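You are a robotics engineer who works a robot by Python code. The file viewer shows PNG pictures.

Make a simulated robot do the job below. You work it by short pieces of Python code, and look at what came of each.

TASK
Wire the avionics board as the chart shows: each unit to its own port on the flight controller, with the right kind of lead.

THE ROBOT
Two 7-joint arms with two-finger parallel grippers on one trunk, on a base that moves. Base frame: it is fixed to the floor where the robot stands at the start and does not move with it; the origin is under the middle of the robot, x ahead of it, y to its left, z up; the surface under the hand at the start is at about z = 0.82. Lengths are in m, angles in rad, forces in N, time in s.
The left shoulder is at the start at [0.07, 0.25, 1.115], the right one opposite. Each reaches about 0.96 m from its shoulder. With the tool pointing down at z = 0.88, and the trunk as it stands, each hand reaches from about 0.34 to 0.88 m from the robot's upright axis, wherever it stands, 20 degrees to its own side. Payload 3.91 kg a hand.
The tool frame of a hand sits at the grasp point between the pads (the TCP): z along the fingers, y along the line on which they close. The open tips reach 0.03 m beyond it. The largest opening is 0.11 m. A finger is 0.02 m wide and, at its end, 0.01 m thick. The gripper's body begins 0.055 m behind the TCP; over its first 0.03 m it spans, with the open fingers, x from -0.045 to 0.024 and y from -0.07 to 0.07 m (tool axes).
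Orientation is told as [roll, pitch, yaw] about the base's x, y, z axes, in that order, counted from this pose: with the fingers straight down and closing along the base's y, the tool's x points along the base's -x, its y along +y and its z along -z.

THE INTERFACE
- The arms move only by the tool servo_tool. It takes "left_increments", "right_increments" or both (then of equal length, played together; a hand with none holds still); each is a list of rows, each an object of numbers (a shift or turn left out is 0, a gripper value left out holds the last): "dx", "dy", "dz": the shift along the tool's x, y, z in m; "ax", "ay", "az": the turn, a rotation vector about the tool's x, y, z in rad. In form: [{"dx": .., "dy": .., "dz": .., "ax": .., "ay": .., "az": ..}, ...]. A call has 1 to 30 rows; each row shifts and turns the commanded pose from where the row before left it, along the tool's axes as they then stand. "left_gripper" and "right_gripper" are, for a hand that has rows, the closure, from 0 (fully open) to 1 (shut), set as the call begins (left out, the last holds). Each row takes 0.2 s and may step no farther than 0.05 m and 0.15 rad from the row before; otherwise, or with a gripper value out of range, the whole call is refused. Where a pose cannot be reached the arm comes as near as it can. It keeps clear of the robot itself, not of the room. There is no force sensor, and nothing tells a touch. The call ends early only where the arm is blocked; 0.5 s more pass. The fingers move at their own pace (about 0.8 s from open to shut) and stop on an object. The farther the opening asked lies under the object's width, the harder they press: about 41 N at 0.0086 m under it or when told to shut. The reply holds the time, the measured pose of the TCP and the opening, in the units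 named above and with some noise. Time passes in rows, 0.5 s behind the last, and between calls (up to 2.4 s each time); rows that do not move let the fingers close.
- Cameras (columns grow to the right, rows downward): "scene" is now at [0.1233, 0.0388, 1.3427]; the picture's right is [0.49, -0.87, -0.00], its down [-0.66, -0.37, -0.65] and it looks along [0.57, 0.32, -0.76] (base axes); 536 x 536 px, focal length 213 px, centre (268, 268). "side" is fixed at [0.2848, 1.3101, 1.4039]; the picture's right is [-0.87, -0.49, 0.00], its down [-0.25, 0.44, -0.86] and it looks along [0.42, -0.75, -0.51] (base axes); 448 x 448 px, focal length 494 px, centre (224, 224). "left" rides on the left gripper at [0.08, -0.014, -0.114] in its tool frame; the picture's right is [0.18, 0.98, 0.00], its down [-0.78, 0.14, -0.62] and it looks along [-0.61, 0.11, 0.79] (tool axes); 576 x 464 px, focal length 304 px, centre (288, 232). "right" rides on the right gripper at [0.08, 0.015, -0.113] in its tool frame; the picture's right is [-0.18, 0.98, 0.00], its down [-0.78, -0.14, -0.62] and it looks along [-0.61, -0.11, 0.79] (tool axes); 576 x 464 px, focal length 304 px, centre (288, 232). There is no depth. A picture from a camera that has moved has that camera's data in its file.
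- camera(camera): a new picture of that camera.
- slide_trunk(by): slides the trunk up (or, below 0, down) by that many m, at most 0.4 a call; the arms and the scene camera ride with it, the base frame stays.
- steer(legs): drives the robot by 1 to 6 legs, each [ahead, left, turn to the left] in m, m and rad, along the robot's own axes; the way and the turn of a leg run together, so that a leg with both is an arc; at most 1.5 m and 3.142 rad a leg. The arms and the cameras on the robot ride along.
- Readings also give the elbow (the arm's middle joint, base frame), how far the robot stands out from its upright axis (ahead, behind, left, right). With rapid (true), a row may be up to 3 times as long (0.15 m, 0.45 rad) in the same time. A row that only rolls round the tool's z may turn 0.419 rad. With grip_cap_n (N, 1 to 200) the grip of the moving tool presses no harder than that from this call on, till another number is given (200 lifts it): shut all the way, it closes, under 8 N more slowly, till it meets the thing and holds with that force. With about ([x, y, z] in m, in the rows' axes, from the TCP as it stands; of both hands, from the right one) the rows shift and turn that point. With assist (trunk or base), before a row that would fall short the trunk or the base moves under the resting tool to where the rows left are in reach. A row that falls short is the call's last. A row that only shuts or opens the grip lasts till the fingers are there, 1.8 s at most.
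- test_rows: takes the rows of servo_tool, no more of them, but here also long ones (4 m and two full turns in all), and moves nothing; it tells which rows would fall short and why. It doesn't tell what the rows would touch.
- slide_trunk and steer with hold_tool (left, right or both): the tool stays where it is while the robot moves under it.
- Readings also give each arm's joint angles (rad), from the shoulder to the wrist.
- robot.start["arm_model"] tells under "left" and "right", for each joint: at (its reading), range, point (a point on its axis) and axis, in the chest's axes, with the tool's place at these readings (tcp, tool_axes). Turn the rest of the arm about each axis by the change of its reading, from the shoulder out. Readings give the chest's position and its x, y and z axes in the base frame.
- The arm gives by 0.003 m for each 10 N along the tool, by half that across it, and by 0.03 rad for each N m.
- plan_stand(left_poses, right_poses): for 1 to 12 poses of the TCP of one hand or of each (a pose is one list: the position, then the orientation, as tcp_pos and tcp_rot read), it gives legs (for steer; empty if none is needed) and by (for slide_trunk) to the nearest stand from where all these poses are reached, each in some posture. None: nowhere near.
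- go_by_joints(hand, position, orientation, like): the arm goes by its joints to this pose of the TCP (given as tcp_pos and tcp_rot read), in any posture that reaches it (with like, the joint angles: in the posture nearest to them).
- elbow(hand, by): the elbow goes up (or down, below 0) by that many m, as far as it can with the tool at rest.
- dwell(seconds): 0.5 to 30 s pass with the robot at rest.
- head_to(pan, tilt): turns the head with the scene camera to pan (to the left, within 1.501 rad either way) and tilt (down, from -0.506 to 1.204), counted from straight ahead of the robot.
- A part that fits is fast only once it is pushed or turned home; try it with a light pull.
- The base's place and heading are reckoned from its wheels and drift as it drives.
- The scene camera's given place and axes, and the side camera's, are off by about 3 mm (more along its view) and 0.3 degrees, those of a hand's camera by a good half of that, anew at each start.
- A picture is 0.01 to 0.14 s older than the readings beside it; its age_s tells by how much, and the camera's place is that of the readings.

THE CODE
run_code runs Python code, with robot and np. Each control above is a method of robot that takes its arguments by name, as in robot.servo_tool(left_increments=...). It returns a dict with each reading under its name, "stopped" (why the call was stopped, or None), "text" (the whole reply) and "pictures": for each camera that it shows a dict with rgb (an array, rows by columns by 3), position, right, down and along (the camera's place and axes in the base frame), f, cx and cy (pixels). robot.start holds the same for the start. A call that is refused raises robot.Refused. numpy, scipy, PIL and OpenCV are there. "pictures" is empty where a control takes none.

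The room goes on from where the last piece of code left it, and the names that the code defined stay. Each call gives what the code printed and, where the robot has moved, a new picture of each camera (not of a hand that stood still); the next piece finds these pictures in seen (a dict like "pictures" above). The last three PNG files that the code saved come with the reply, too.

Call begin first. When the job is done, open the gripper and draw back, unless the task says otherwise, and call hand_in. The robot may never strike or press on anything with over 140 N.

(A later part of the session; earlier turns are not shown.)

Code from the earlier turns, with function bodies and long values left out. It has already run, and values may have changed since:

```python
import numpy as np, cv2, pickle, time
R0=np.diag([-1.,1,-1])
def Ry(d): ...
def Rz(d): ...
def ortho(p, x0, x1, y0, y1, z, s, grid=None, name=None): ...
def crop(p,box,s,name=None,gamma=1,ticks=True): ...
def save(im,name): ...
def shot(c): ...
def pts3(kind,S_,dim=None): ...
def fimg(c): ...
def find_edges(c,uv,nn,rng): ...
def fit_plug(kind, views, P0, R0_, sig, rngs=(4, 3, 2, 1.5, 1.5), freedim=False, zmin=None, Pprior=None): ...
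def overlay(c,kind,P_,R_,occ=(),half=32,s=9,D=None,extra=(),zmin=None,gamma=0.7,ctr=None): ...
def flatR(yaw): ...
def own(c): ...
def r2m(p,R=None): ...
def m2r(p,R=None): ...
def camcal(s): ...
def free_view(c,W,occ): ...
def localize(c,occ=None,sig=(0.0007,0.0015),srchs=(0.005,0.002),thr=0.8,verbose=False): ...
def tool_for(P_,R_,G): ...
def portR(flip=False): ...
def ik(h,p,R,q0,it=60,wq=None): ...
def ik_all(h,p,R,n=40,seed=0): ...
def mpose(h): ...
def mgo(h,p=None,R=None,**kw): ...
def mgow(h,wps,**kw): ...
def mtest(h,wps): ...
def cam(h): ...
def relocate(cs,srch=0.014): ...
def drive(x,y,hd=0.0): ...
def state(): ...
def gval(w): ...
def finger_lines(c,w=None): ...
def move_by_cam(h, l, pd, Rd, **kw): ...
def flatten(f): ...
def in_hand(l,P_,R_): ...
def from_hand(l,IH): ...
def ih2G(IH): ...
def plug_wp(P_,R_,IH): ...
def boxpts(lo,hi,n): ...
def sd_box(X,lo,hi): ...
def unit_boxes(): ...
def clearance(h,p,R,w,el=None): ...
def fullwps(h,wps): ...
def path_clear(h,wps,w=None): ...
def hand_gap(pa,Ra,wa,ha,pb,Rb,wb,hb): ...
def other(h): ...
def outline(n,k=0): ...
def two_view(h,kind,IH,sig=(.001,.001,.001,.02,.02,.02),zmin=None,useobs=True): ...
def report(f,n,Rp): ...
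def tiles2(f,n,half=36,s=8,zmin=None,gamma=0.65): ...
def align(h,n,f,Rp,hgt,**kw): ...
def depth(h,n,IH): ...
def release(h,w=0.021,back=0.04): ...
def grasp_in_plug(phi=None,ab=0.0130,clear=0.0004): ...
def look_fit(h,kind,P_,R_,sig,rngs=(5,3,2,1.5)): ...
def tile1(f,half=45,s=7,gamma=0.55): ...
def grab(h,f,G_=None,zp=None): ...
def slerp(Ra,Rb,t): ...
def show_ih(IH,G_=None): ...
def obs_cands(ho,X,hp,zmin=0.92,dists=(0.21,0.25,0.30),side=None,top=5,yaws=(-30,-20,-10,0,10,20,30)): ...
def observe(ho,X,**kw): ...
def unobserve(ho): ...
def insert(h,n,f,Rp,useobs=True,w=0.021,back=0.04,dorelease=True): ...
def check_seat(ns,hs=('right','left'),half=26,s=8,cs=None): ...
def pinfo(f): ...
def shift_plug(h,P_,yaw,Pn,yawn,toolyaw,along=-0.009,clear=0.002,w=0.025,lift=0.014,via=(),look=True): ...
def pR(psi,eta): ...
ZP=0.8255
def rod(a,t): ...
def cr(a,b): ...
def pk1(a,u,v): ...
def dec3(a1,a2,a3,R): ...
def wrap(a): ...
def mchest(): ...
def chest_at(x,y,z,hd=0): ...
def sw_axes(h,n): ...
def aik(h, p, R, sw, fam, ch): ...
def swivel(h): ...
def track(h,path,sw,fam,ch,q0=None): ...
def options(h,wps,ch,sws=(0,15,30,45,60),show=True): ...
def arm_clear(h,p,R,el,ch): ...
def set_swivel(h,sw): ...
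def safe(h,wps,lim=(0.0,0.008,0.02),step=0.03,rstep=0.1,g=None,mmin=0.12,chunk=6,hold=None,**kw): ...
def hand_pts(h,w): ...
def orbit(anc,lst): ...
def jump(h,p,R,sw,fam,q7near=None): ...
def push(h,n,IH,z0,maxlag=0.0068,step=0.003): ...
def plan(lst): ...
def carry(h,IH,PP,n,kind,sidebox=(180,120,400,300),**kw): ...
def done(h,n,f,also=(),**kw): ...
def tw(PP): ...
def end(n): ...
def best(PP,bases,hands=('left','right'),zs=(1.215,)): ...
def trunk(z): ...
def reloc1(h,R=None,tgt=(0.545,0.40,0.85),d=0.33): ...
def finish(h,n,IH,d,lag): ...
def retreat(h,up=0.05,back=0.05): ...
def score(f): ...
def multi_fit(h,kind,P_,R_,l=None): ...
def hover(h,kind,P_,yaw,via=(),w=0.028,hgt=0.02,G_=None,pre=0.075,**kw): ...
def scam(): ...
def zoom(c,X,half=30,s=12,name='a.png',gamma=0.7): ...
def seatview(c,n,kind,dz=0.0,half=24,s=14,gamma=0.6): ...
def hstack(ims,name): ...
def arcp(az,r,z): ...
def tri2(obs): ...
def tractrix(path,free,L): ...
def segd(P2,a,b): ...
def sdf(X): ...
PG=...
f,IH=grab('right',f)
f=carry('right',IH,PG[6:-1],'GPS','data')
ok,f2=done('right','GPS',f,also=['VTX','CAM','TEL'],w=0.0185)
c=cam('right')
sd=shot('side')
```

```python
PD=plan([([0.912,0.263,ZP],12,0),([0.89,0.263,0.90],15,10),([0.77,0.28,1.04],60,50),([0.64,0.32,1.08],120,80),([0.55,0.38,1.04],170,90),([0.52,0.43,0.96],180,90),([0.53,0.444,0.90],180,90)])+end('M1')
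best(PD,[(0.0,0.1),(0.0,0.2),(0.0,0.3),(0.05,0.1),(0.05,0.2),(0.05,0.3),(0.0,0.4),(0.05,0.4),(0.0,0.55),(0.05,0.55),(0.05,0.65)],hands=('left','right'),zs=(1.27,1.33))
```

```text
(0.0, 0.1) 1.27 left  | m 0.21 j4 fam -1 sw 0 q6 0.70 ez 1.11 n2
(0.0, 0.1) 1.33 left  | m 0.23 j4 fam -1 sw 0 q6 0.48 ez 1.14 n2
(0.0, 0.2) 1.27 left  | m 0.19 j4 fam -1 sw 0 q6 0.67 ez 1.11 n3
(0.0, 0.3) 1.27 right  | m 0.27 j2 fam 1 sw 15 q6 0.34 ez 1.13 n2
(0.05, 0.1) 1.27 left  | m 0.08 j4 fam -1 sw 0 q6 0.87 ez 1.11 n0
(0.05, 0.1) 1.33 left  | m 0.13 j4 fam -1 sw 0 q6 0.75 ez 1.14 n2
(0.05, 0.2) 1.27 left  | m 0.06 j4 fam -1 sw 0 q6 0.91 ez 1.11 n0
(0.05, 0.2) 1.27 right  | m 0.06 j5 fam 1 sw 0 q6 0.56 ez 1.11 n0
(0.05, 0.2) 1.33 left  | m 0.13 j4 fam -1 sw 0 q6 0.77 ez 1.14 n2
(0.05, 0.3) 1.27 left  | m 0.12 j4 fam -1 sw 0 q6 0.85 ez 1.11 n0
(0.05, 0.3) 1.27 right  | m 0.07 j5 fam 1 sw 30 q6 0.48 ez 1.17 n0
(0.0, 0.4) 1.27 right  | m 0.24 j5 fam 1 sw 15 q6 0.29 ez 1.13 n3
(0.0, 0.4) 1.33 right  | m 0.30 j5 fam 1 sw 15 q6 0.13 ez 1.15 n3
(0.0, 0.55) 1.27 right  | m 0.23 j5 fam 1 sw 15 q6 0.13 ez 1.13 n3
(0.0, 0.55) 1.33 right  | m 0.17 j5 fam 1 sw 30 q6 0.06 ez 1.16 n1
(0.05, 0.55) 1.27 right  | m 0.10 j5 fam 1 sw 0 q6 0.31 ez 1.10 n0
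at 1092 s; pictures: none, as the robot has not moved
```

```python
best(PD,[(-0.03,0.1),(-0.03,0.17),(-0.06,0.1),(-0.06,0.17),(-0.03,0.25)],hands=('left',),zs=(1.27,))
print()
PB=plan([([0.765,0.232,ZP],-90,0),([0.765,0.245,0.90],-90,10),([0.73,0.36,1.04],-120,50),([0.62,0.42,1.07],-160,85),([0.54,0.39,1.02],-180,90),([0.52,0.386,0.95],-180,90),([0.53,0.386,0.90],-180,90)])+end('M3')
best(PB,[(0.0,0.3),(0.0,0.4),(0.0,0.5),(0.04,0.5),(0.0,0.6),(0.04,0.6),(0.04,0.4)],hands=('right',),zs=(1.27,1.33))
```

```text
(-0.03, 0.1) 1.27 left  | m 0.25 j4 fam -1 sw 0 q6 0.51 ez 1.11 n2

(0.04, 0.5) 1.27 right  | m 0.17 j4 fam -1 sw 15 q6 1.10 ez 1.13 n3
(0.0, 0.6) 1.27 right  | m 0.20 j4 fam -1 sw 0 q6 1.21 ez 1.11 n3
(0.04, 0.6) 1.27 right  | m 0.09 j4 fam -1 sw 0 q6 1.24 ez 1.11 n0
(0.04, 0.6) 1.33 right  | m 0.14 j4 fam -1 sw 0 q6 1.18 ez 1.14 n3
at 1092 s; pictures: none, as the robot has not moved
```

```python
safe('right',[([0.52,0.12,1.15],Ry(5)@R0)])
drive(-0.02,0.12)
safe('left',[([0.54,0.42,1.14],Ry(5)@R0)])
relocate([cam('left'),cam('right')])
safe('right',[([0.48,-0.18,1.15],Ry(5)@R0)])
safe('left',[([0.70,0.32,1.14],Ry(-12)@R0)])
c=cam('left'); ortho(c,0.62,0.98,0.0,0.56,0.826,2000,0.02,'a.png')
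options('left',tw(PD),mchest())
```

```text
None [-0.0185, 0.1224, 0.012]
(22, 0.04, array([ 0.3 ,  0.05,  0.21,  0.79,  1.22, -0.12]), ['CAMERA', 'COMPASS', 'FC', 'RECEIVER', 'VIDEO', 'blue', 'green', 'red'])
(7, 0.12, array([-0.13, -0.1 ,  0.67,  1.87,  3.94, -0.61]), ['COMPASS', 'VIDEO', 'orange', 'red'])
WOFF {'d': array([ 0.0006, -0.0078,  0.0001]), 'yaw': np.float64(-0.862071458595552)}
   left margin 0.26 j4 fam -1 sw 0 |q6|min 0.59 elbow z 1.108 [ 1.15 -0.01 -1.66  0.38  0.39 -0.59 -1.73] [ 0.78  1.13 -1.31  2.05  0.48 -1.01  1.18]
   left margin 0.26 j4 fam -1 sw 15 |q6|min 0.56 elbow z 1.120 [ 1.2  -0.02 -1.91  0.38  0.58 -0.56 -1.64] [ 1.28  1.12 -1.92  2.05  0.45 -0.91  1.44]
   left margin 0.04 j3 fam -1 sw 30 |q6|min 0.53 elbow z 1.132 [ 1.24 -0.04 -2.17  0.38  0.77 -0.53 -1.57] [ 1.65  1.   -2.39  2.05  0.39 -0.81  1.71]
at 1103 s; pictures: scene, right, left, side, a.png
```

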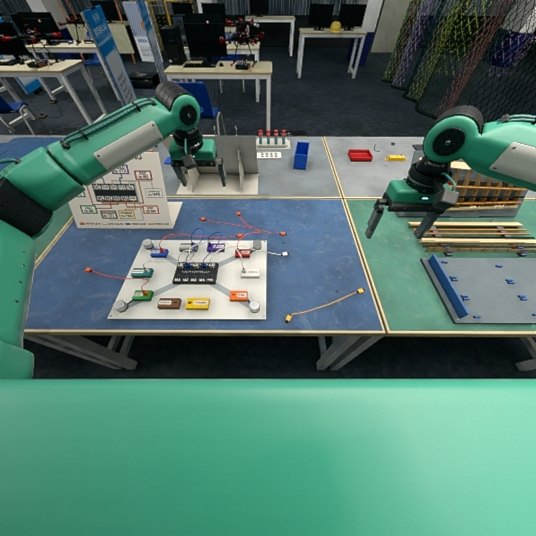

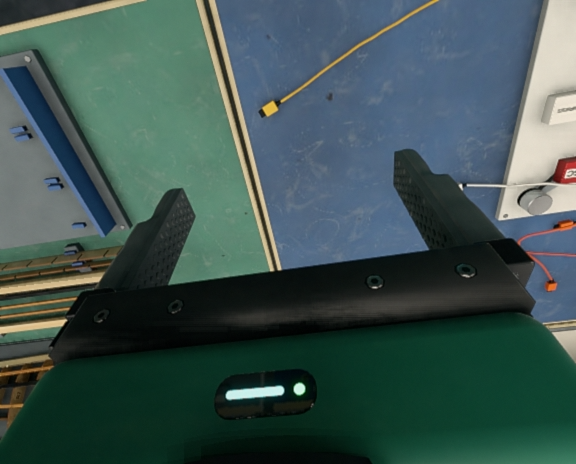

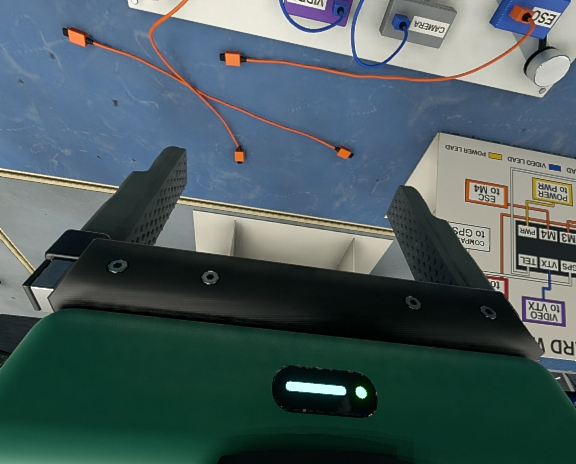

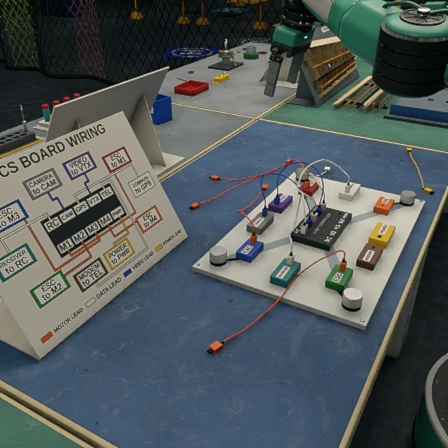

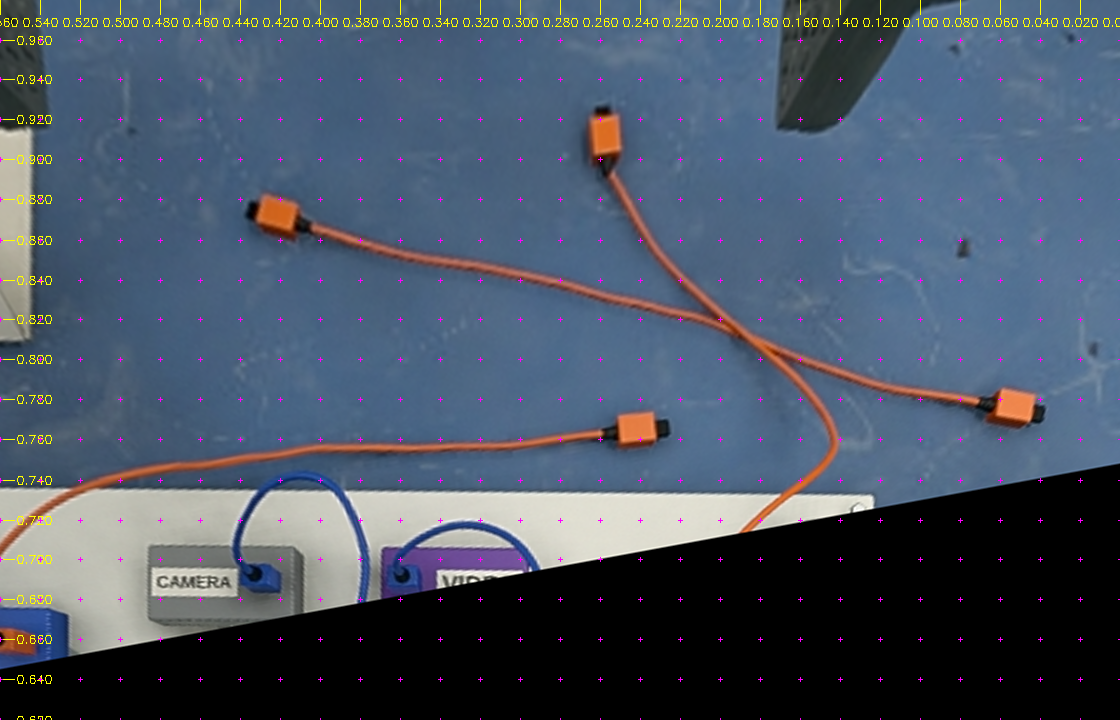

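```python
safe('left',[([0.54,0.40,1.12],Ry(-5)@R0)])
c1=localize(cam('left'))
safe('left',[([0.52,0.22,1.12],Ry(-5)@R0)])
c2=localize(cam('left'))
crop(c1,(20,0,300,230),4,'a.png'); crop(c2,(200,0,480,230),4,'b.png')
```

```text
at 1107 s; pictures: scene, left, side, a.png, b.png
```

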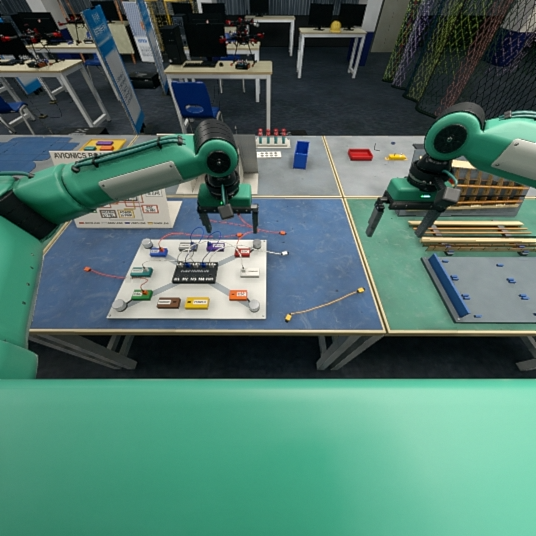

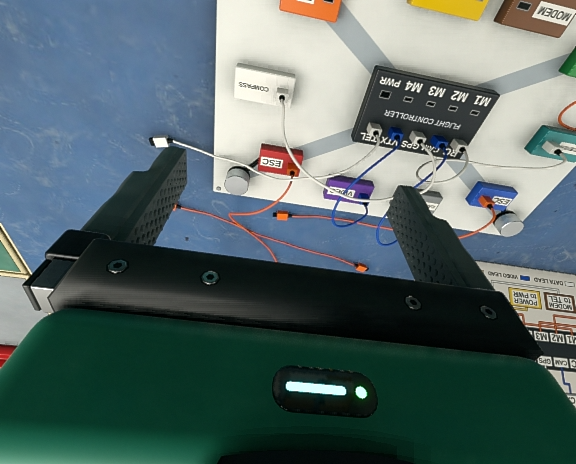

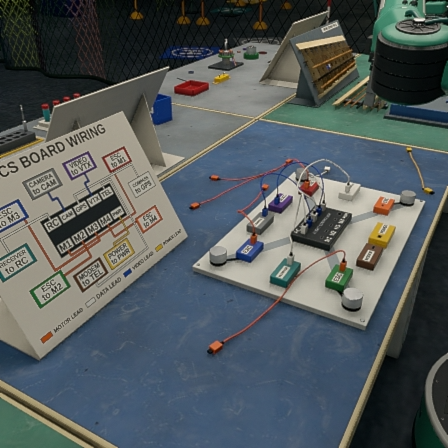

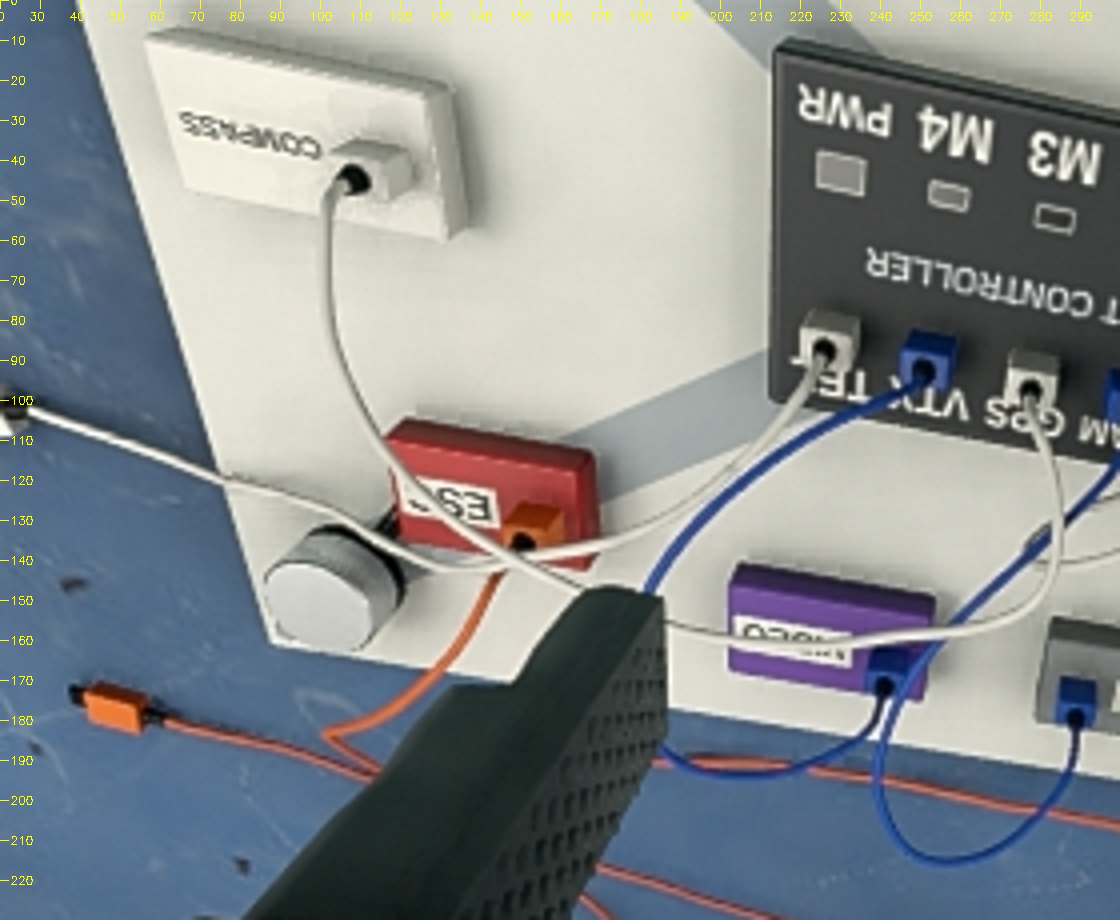

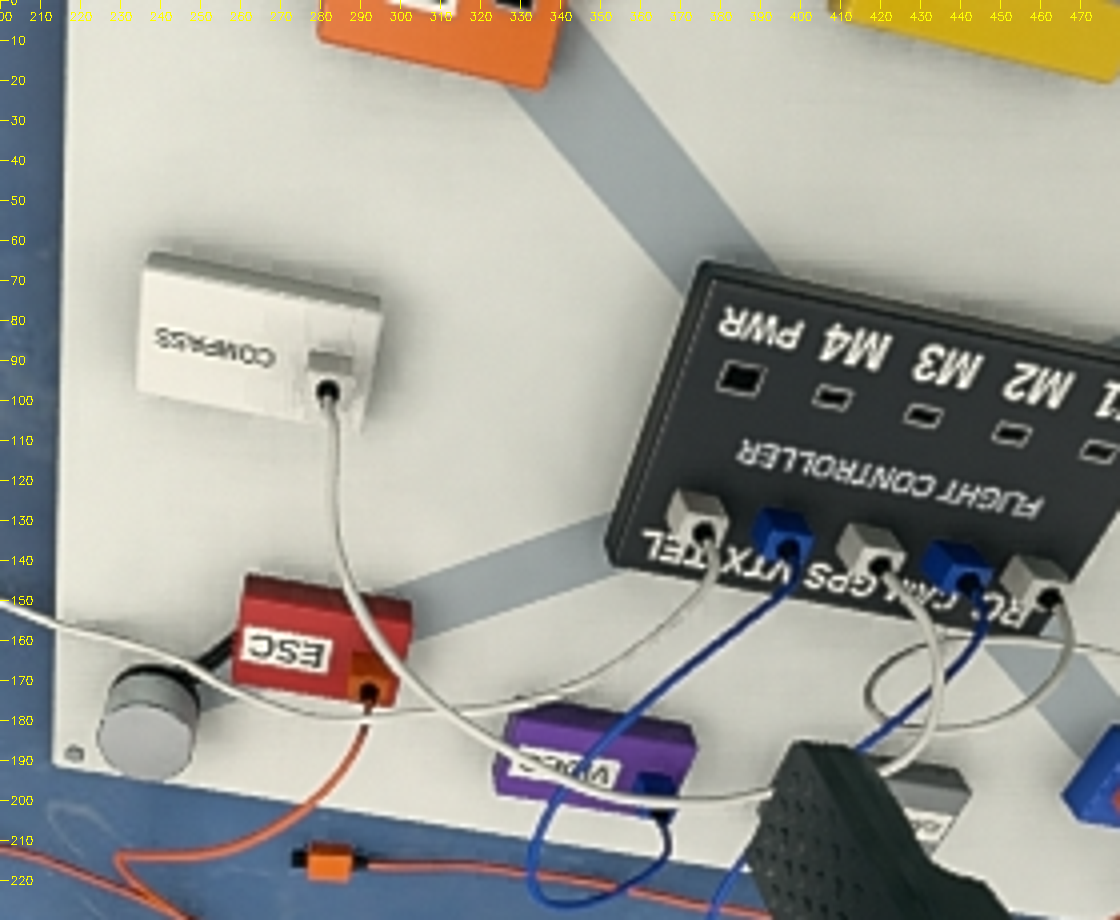

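```python
CP=[tri2([(c1,*a),(c2,*b)]) for a,b in [((181,154),(344,194)),((212,194),(343,226)),((186,187),(333,218)),((101,184),(229,214)),((122,122),(297,163)),((135,160),(283,195))]]
for x in CP: print(np.round(x,3))
p,R=tw(PD)[0]; print(p)
for d in (0.1,0.15,0.2,0.25,0.28): print(d,np.round(p-d*R[:,2],3))
print(robot.start['arm_model']['left'].keys() if hasattr(robot.start['arm_model']['left'],'keys') else '')
am=robot.start['arm_model']['left']
print(am)
```

```text
[0.626 0.295 0.937]
[0.699 0.32  0.905]
[0.672 0.295 0.928]
[0.741 0.156 0.865]
[0.605 0.235 0.925]
[0.666 0.229 0.901]
[0.8799 0.2562 0.8464]
0.1 [0.8   0.239 0.904]
0.15 [0.76  0.231 0.932]
0.2 [0.72  0.222 0.961]
0.25 [0.68  0.214 0.99 ]
0.28 [0.656 0.208 1.007]
dict_keys(['at', 'range', 'point', 'axis', 'slides', 'tcp', 'tool_axes'])
{'at': [1.88321, 0.89431, -1.29311, 1.82265, 1.91759, -2.01097, 1.03533], 'range': [[-1.15192, 2.96706], [-0.40143, 2.56563], [-2.56563, 2.56563], [0.03491, 2.51327], [-2.86234, 2.86234], [-2.00713, 2.00713], [-3.00197, 3.00197]], 'point': [[0.0657, 0.1736, 0.0007], [0.0657, 0.2492, 0.0008], [0.1371, 0.3427, 0.0242], [0.3162, 0.549, 0.0888], [0.3853, 0.469, 0.1458], [0.5009, 0.2733, 0.2538], [0.5012, 0.2733, 0.1988]], 'axis': [[0.0, -1.0, -0.0007], [-0.311, -0.0007, 0.9504], [-0.5951, -0.7796, -0.1953], [0.5022, -0.171, -0.8476], [-0.4594, 0.7777, -0.4291], [-0.8597, -0.5108, -0.0054], [-0.0064, 0.0001, 1.0]], 'slides': [False, False, False, False, False, False, False], 'tcp': [0.5021, 0.2733, 0.0638], 'tool_axes': [[-1.0, -0.0006, -0.0064], [-0.0006, 1.0, -0.0001], [0.0064, -0.0001, -1.0]]}
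at 1107 s; pictures: none, as the robot has not moved
```

```python
f=hover('left','motor',np.array([0.917,0.258,ZP]),3,via=[([0.68,0.22,1.12],Rz(-90)@Ry(15)@R0),([0.84,0.25,1.02],Rz(-172)@Ry(45)@R0)])
save(tile1(f,60,7),'a.png'); print(state(), swivel('left'))
```

```text
loc (0, 0) score 93 P [0.9194 0.2571 0.8255] yaw 5.1 pitch 0.9 roll -0.8 [0.32] [100]
left [0.8833 0.256  0.8679] [  -1.   55. -178.] w 0.0283 q [ 1.278  0.11  -1.962  0.621  0.567 -0.51  -1.662] el [0.4288 0.3988 1.1449]
right [ 0.4789 -0.1839  1.15  ] [ 0.  5. -0.] w 0.1098 q [ 1.829  1.065 -1.693  1.997  1.794 -1.66   0.93 ] el [ 0.2491 -0.4647  1.3228]
base [-0.0185, 0.1223, 0.012] chest z 1.27 clock 1123.0
None 18.65595166350597
at 1123 s; pictures: scene, left, side, a.png
```

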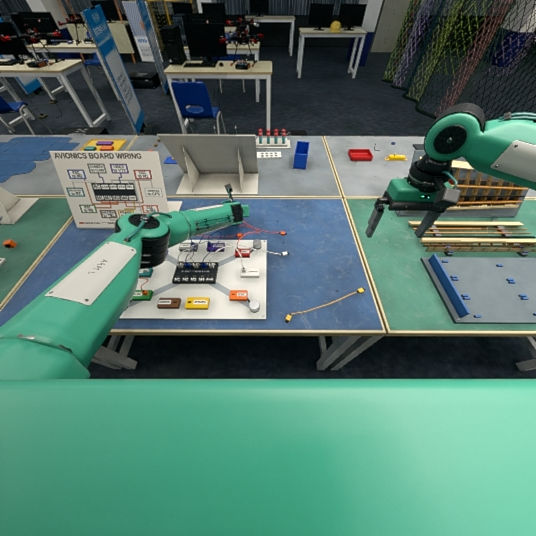

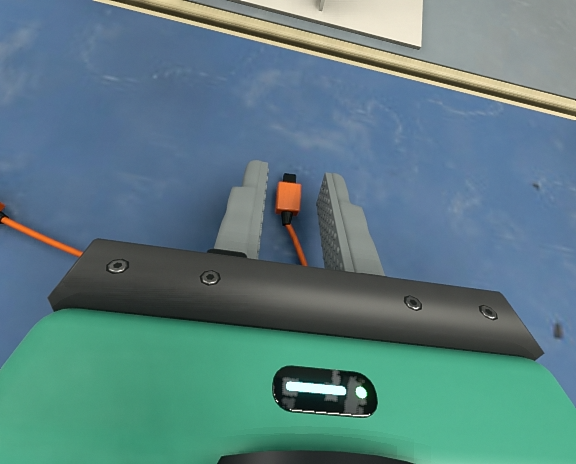

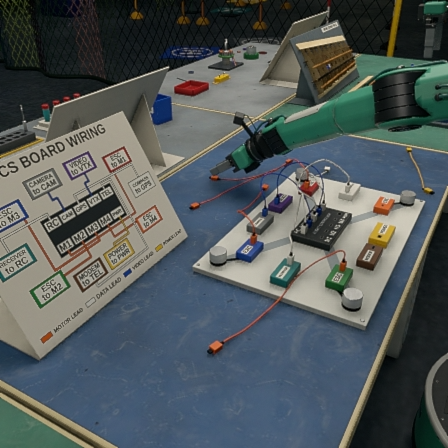

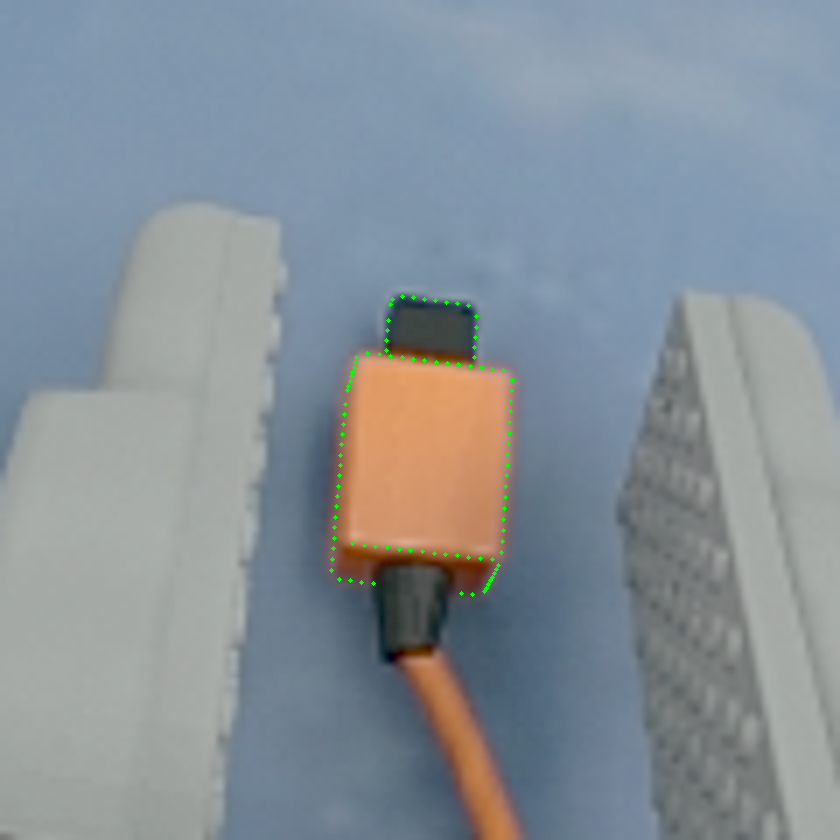

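```python
f,IH=grab('left',f,zp=0.8260)
PD=plan([([0.917,0.258,ZP],5,0),([0.895,0.26,0.90],10,10),([0.77,0.28,1.03],60,50),([0.64,0.32,1.06],120,80),([0.55,0.38,1.02],170,90),([0.52,0.43,0.96],180,90),([0.53,0.444,0.90],180,90)])+end('M1')
safe('left',[plug_wp(p,R,IH) for p,R in PD[1:5]],step=0.02)
sd=shot('side'); crop(sd,(220,60,420,260),5,'b.png'); print(state())
```

```text
loc (0, 0, array([0., 0., 0.])) P [0.9185 0.2576 0.8259] yaw 5.3 pitch 0.3 roll 0.5 [0.4] [97]
 at grasp off mm [-0.77  0.1   0.55]
 width 0.013
 loc (0, 0, array([0., 0., 0.])) P [0.9181 0.2577 0.826 ] yaw 5.2 pitch 0.2 roll -0.2 [0.29] [46]
  plug off nominal grip (u,w,a) mm [-0.44  0.35 -0.96] turn deg [-0.21  0.2   0.16]
left [0.5283 0.3836 1.0519] [ -0. -35. -10.] w 0.013 q [ 1.768  1.089 -2.     2.239  0.885 -1.019  1.222] el [0.2523 0.722  1.3   ]
right [ 0.4783 -0.1823  1.1486] [ 0.  5. -0.] w 0.1098 q [ 1.819  1.063 -1.688  1.993  1.791 -1.658  0.929] el [ 0.252  -0.465   1.3224]
base [-0.0185, 0.1223, 0.012] chest z 1.2719 clock 1141.5
None
at 1142 s; pictures: scene, left, side, a.png, b.png
```

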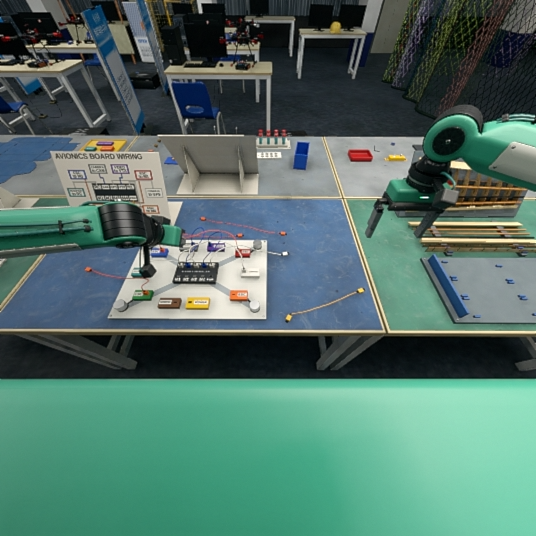

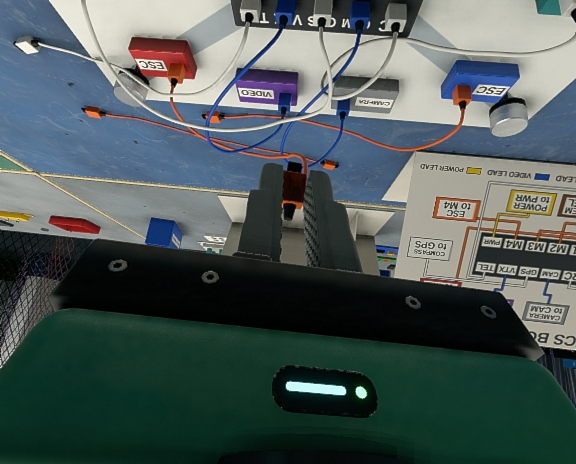

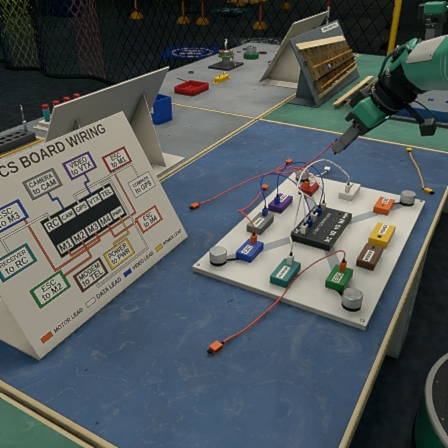

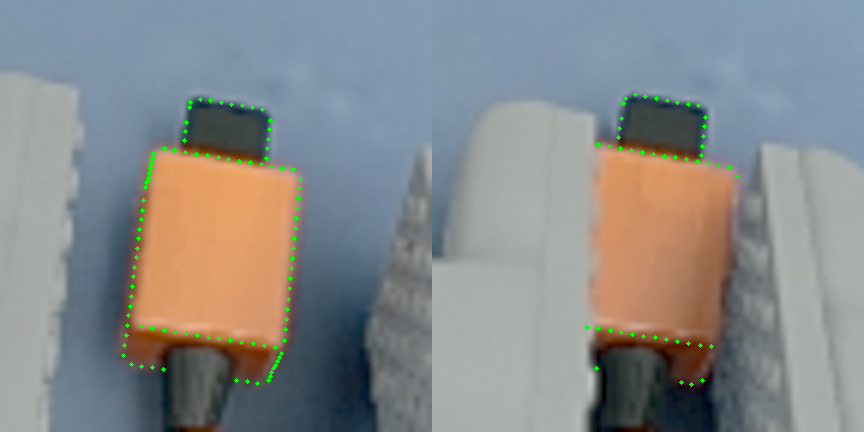

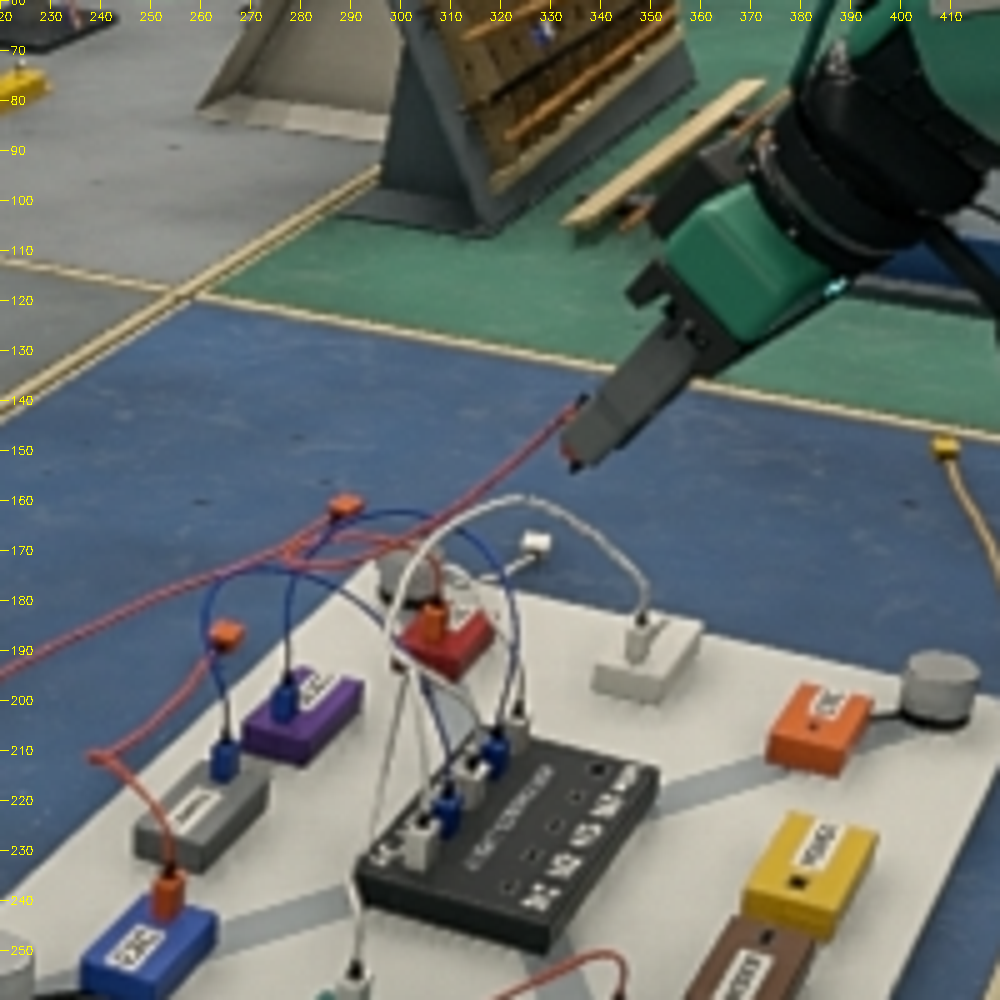

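```python
safe('left',[plug_wp(p,R,IH) for p,R in PD[5:7]],step=0.015)
sd=shot('side'); crop(sd,(240,130,380,260),7,'b.png')
safe('right',[([0.60,0.02,1.14],Rz(-90)@Ry(15)@R0)]) if False else None
```

```text
at 1145 s; pictures: scene, left, side, b.png
```

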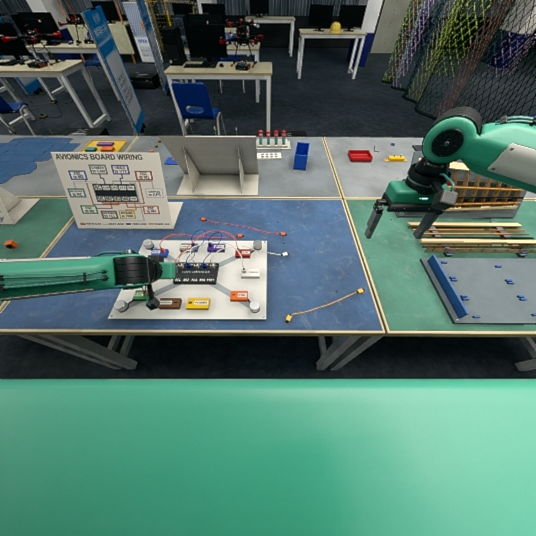

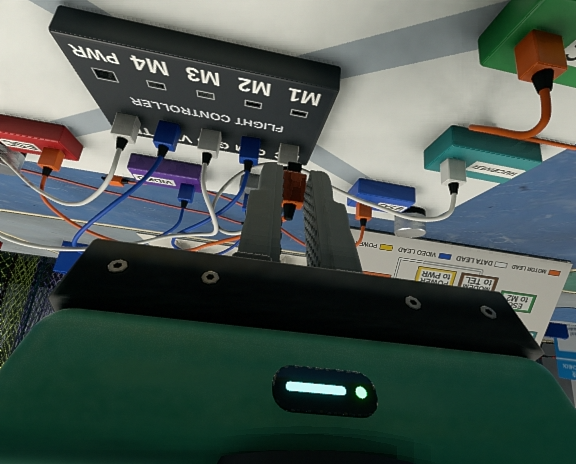

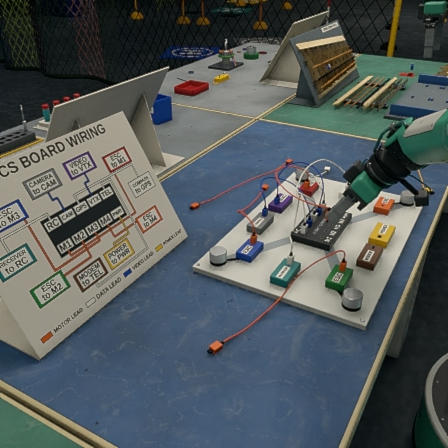

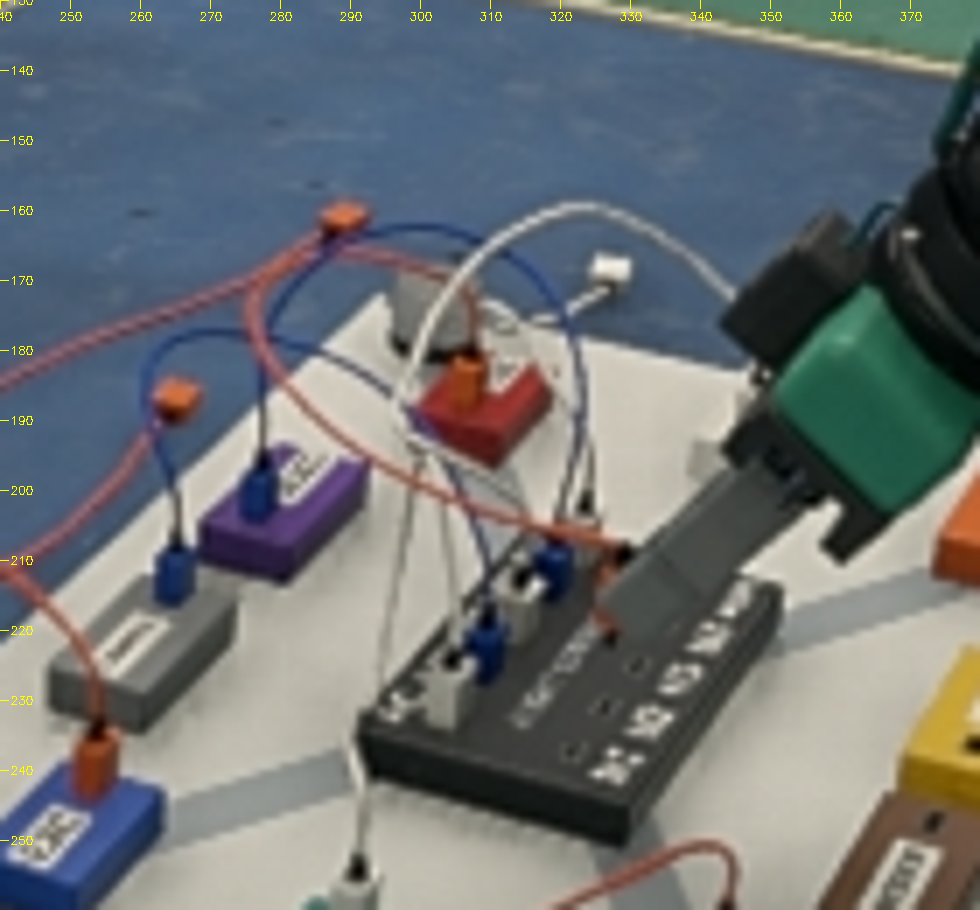

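```python
f=carry('left',IH,PD[7:-1],'M1','motor')
```

```text
left [0.5136 0.4444 0.9012] [ -0. -35.  -0.] w 0.013 q [ 1.428  1.117 -2.059  2.1    0.454 -0.908  1.504] el [0.239  0.727  1.2357]
right [ 0.478  -0.182   1.1489] [ 0.  5. -0.] w 0.1098 q [ 1.815  1.063 -1.689  1.995  1.785 -1.655  0.929] el [ 0.2534 -0.4678  1.3221]
base [-0.0185, 0.1223, 0.012] chest z 1.2744 clock 1146.2
 loc [(11, 0.04, array([-1.5 ,  0.04,  0.38,  0.14,  1.09, -0.39]))] rms [0.36] n [47]
 front-port mm [-3.14  0.28 19.56] tip [-3.01  0.29 12.07] tilt deg [ 0.06 -1.03  0.11]
  plug off nominal grip (u,w,a) mm [-0.43  0.43 -0.8 ] turn deg [-0.27 -0.66  0.17]
at 1146 s; pictures: scene, left, side, b.png
```

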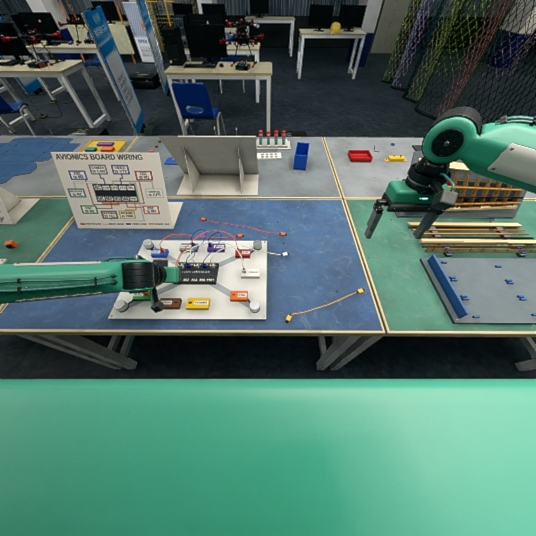

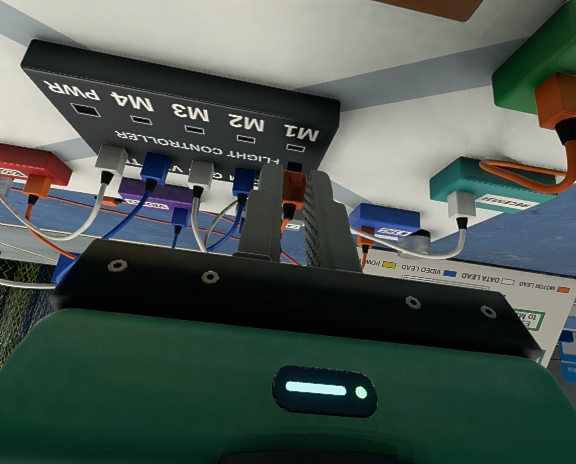

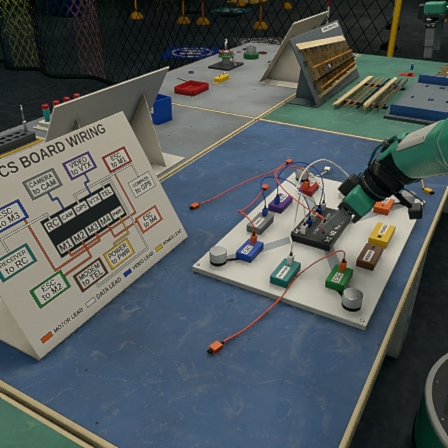

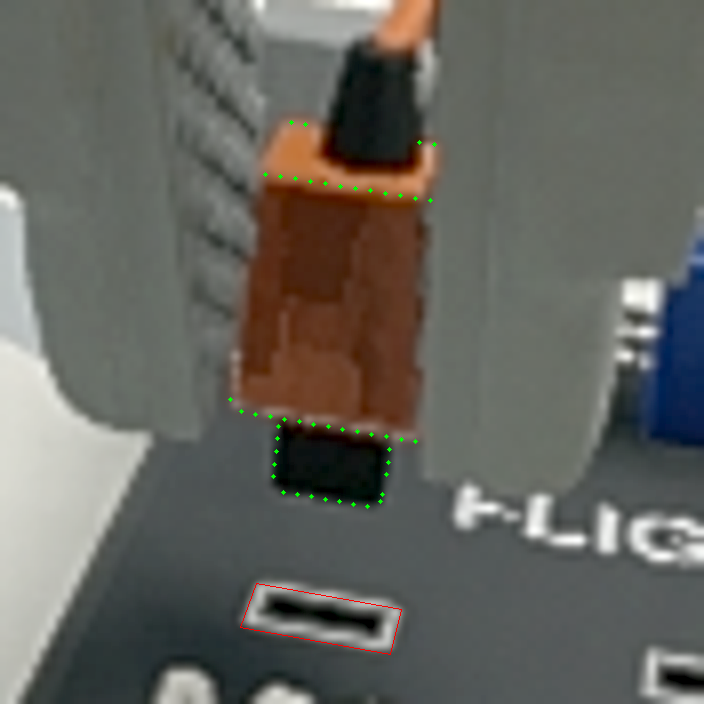

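```python
ok,f2=done('left','M1',f,also=['RC','CAM','GPS','VTX'],w=0.020)
print(ok); print(state())
```

```text
loc [(11, 0.04, array([-0.57,  0.49,  0.22,  0.02,  0.24, -0.95]))] rms [0.52] n [45]
 front-port mm [0.27 0.44 9.41] tip [0.28 0.44 1.91] tilt deg [ 0.05 -0.13  0.08]
  plug off nominal grip (u,w,a) mm [-0.43  0.41 -0.81] turn deg [-0.31 -0.69  0.19]
    (6.4, [-0.01, 0.29, 6.97], 10)
    (3.4, [-0.09, 0.24, 6.36], 10)
    (0.4, [-0.1, -0.01, 4.79], 10)
    (-2.6, [-0.13, -0.29, 1.16], 10)
    (-4.1, [-0.26, -0.28, 0.16], 8)
    (-5.6, [-0.28, -0.31, 0.06], 8)
    (-7.1, [-0.18, -0.32, -0.02], 7)
 loc [(7, 0.04, array([-0.61, -0.26, -0.02, -0.11,  0.5 , -0.61]))] rms [0.47] n [17]
 front-port mm [-0.18 -0.34 -0.12] tip [-0.12 -0.33 -7.62] tilt deg [ 0.09 -0.48 -0.22]
  plug off nominal grip (u,w,a) mm [-0.42  0.38 -0.7 ] turn deg [-0.32 -0.7   0.19]
 unloaded [-0.13 -0.32 -0.04]
True
[(13, 0.04)]
M1 [-0.02 -0.14 -0.13] [0.48] [55]
RC [ 0.02 -0.19  1.2 ] [0.77] [31]
CAM [ 0.05  0.54 -0.35] [0.32] [29]
GPS [ 0.01  0.15 -0.84] [0.52] [51]
VTX [-0.09 -0.32 -0.24] [0.46] [51]
True
left [0.4961 0.4438 0.9139] [ -0. -34.  -0.] w 0.0196 q [ 1.445  1.157 -2.058  2.161  0.485 -0.934  1.471] el [0.2259 0.7321 1.2442]
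right [ 0.479  -0.1822  1.1494] [ 0.  5. -0.] w 0.1098 q [ 1.813  1.063 -1.691  1.995  1.785 -1.653  0.929] el [ 0.2497 -0.467   1.3248]
base [-0.0185, 0.1223, 0.012] chest z 1.2744 clock 1160.8
None
at 1161 s; pictures: scene, left, side, a.png
```

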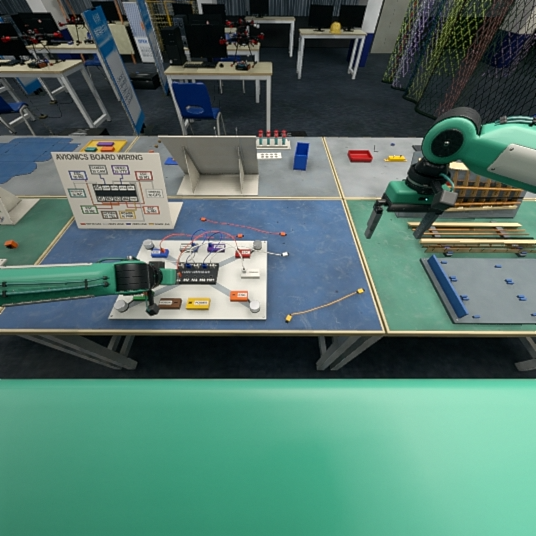

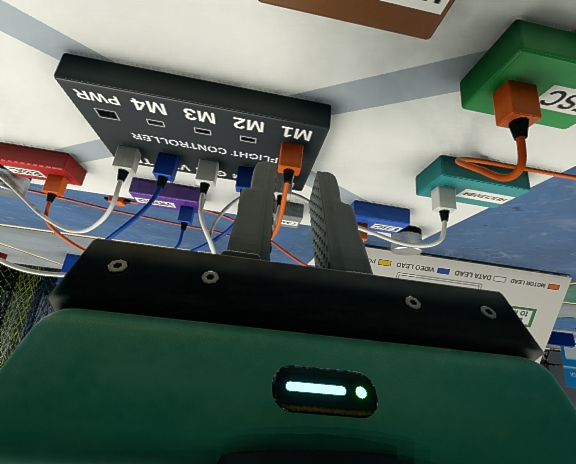

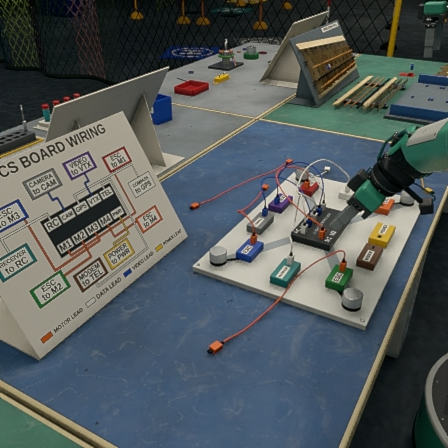

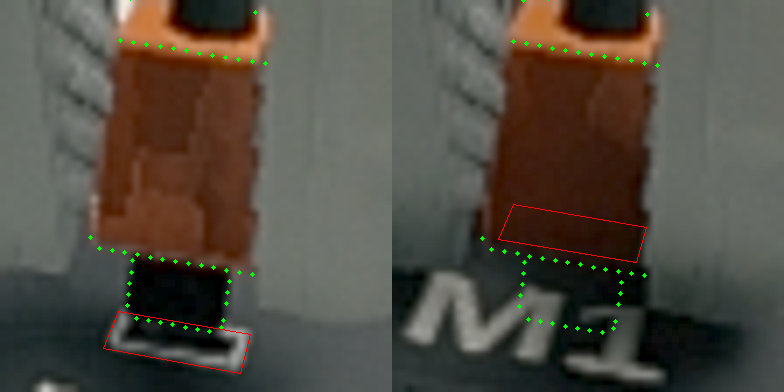

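```python
p,R=mpose('left')
safe('left',[(p+[-0.012,-0.045,0.03],R)])
mgo('left',g=gval(0.06))
c=localize(cam('left'))
hstack([seatview(c,n,k,0.0,half=20,s=9) for n,k in [('M1','motor'),('RC','data'),('CAM','video'),('GPS','data')]],'a.png')
check_seat(['M1','RC','CAM'],hs=('left',))
```

```text
[(14, 0.03)]
M1 [ 0.04 -0.2   0.13] [0.61] [51]
RC [ 0.01 -0.11 -1.18] [0.51] [48]
CAM [-0.04  0.29 -0.29] [0.46] [54]
at 1162 s; pictures: scene, left, side, a.png
```

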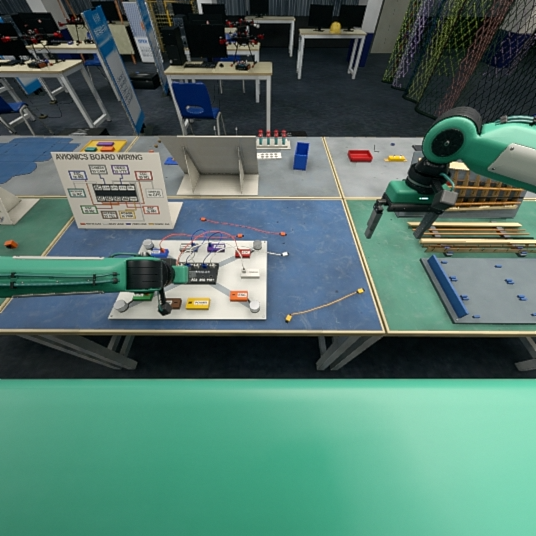

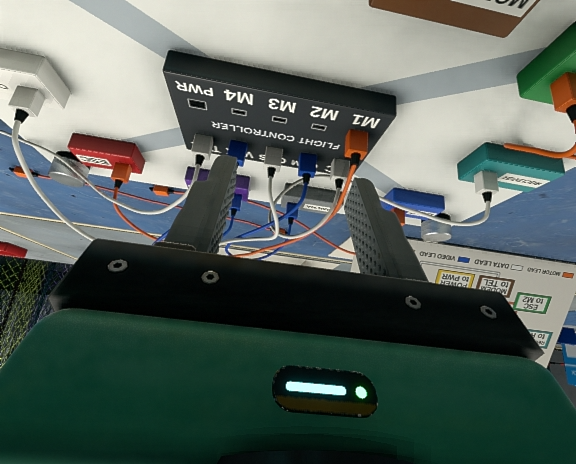

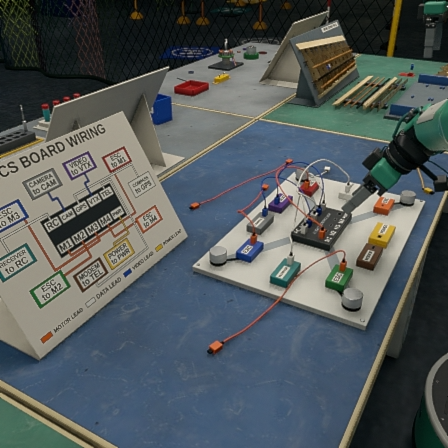

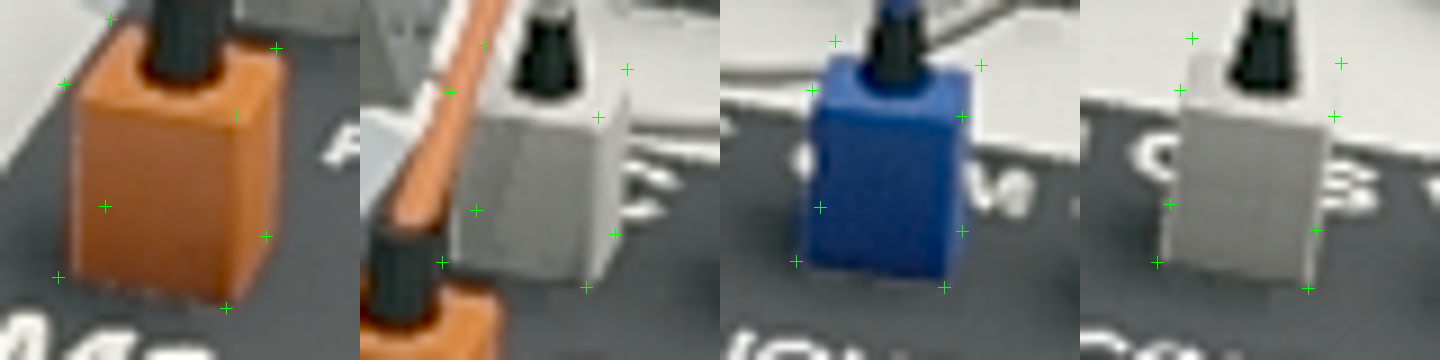

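```python
safe('left',[retreat('left',up=0.05,back=0.01),([0.52,0.42,1.10],Ry(-10)@R0),([0.52,0.42,1.15],Ry(5)@R0)],g=None)
mgo('left',g=0)
for P_,yw in [((0.765,0.233),-88),((0.775,0.235),-105),((0.775,0.235),-115),((0.785,0.24),-100),((0.79,0.24),-90)]:
    p,R=tw(plan([([*P_,ZP],yw,0)]))[0]
    print(P_,yw,clearance('right',p,R,0.028))
PB=plan([([0.778,0.235,ZP],-108,0),([0.78,0.245,0.90],-108,10),([0.74,0.36,1.03],-130,50),([0.62,0.42,1.06],-165,85),([0.54,0.39,1.02],-180,90),([0.52,0.386,0.95],-180,90),([0.53,0.386,0.90],-180,90)])+end('M3')
best(PB,[(0.04,0.45),(0.04,0.5),(0.02,0.55),(0.0,0.6),(0.02,0.6),(0.05,0.4),(0.08,0.4)],hands=('right',),zs=(1.27,1.32))
```

```text
(0.765, 0.233) -88 {'finger': (0.0003, 'table'), 'body': (0.004, 'VIDEO'), 'arm': (0.0526, 'plug VIDEO')}
(0.775, 0.235) -105 {'finger': (0.0003, 'table'), 'body': (0.0221, 'table'), 'arm': (0.0614, 'table')}
(0.775, 0.235) -115 {'finger': (0.0003, 'table'), 'body': (0.0221, 'table'), 'arm': (0.0614, 'table')}
(0.785, 0.24) -100 {'finger': (0.0003, 'table'), 'body': (0.0221, 'table'), 'arm': (0.0554, 'chart')}
(0.79, 0.24) -90 {'finger': (0.0003, 'table'), 'body': (0.0221, 'table'), 'arm': (0.0525, 'chart')}
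at 1167 s; pictures: scene, left, side
```

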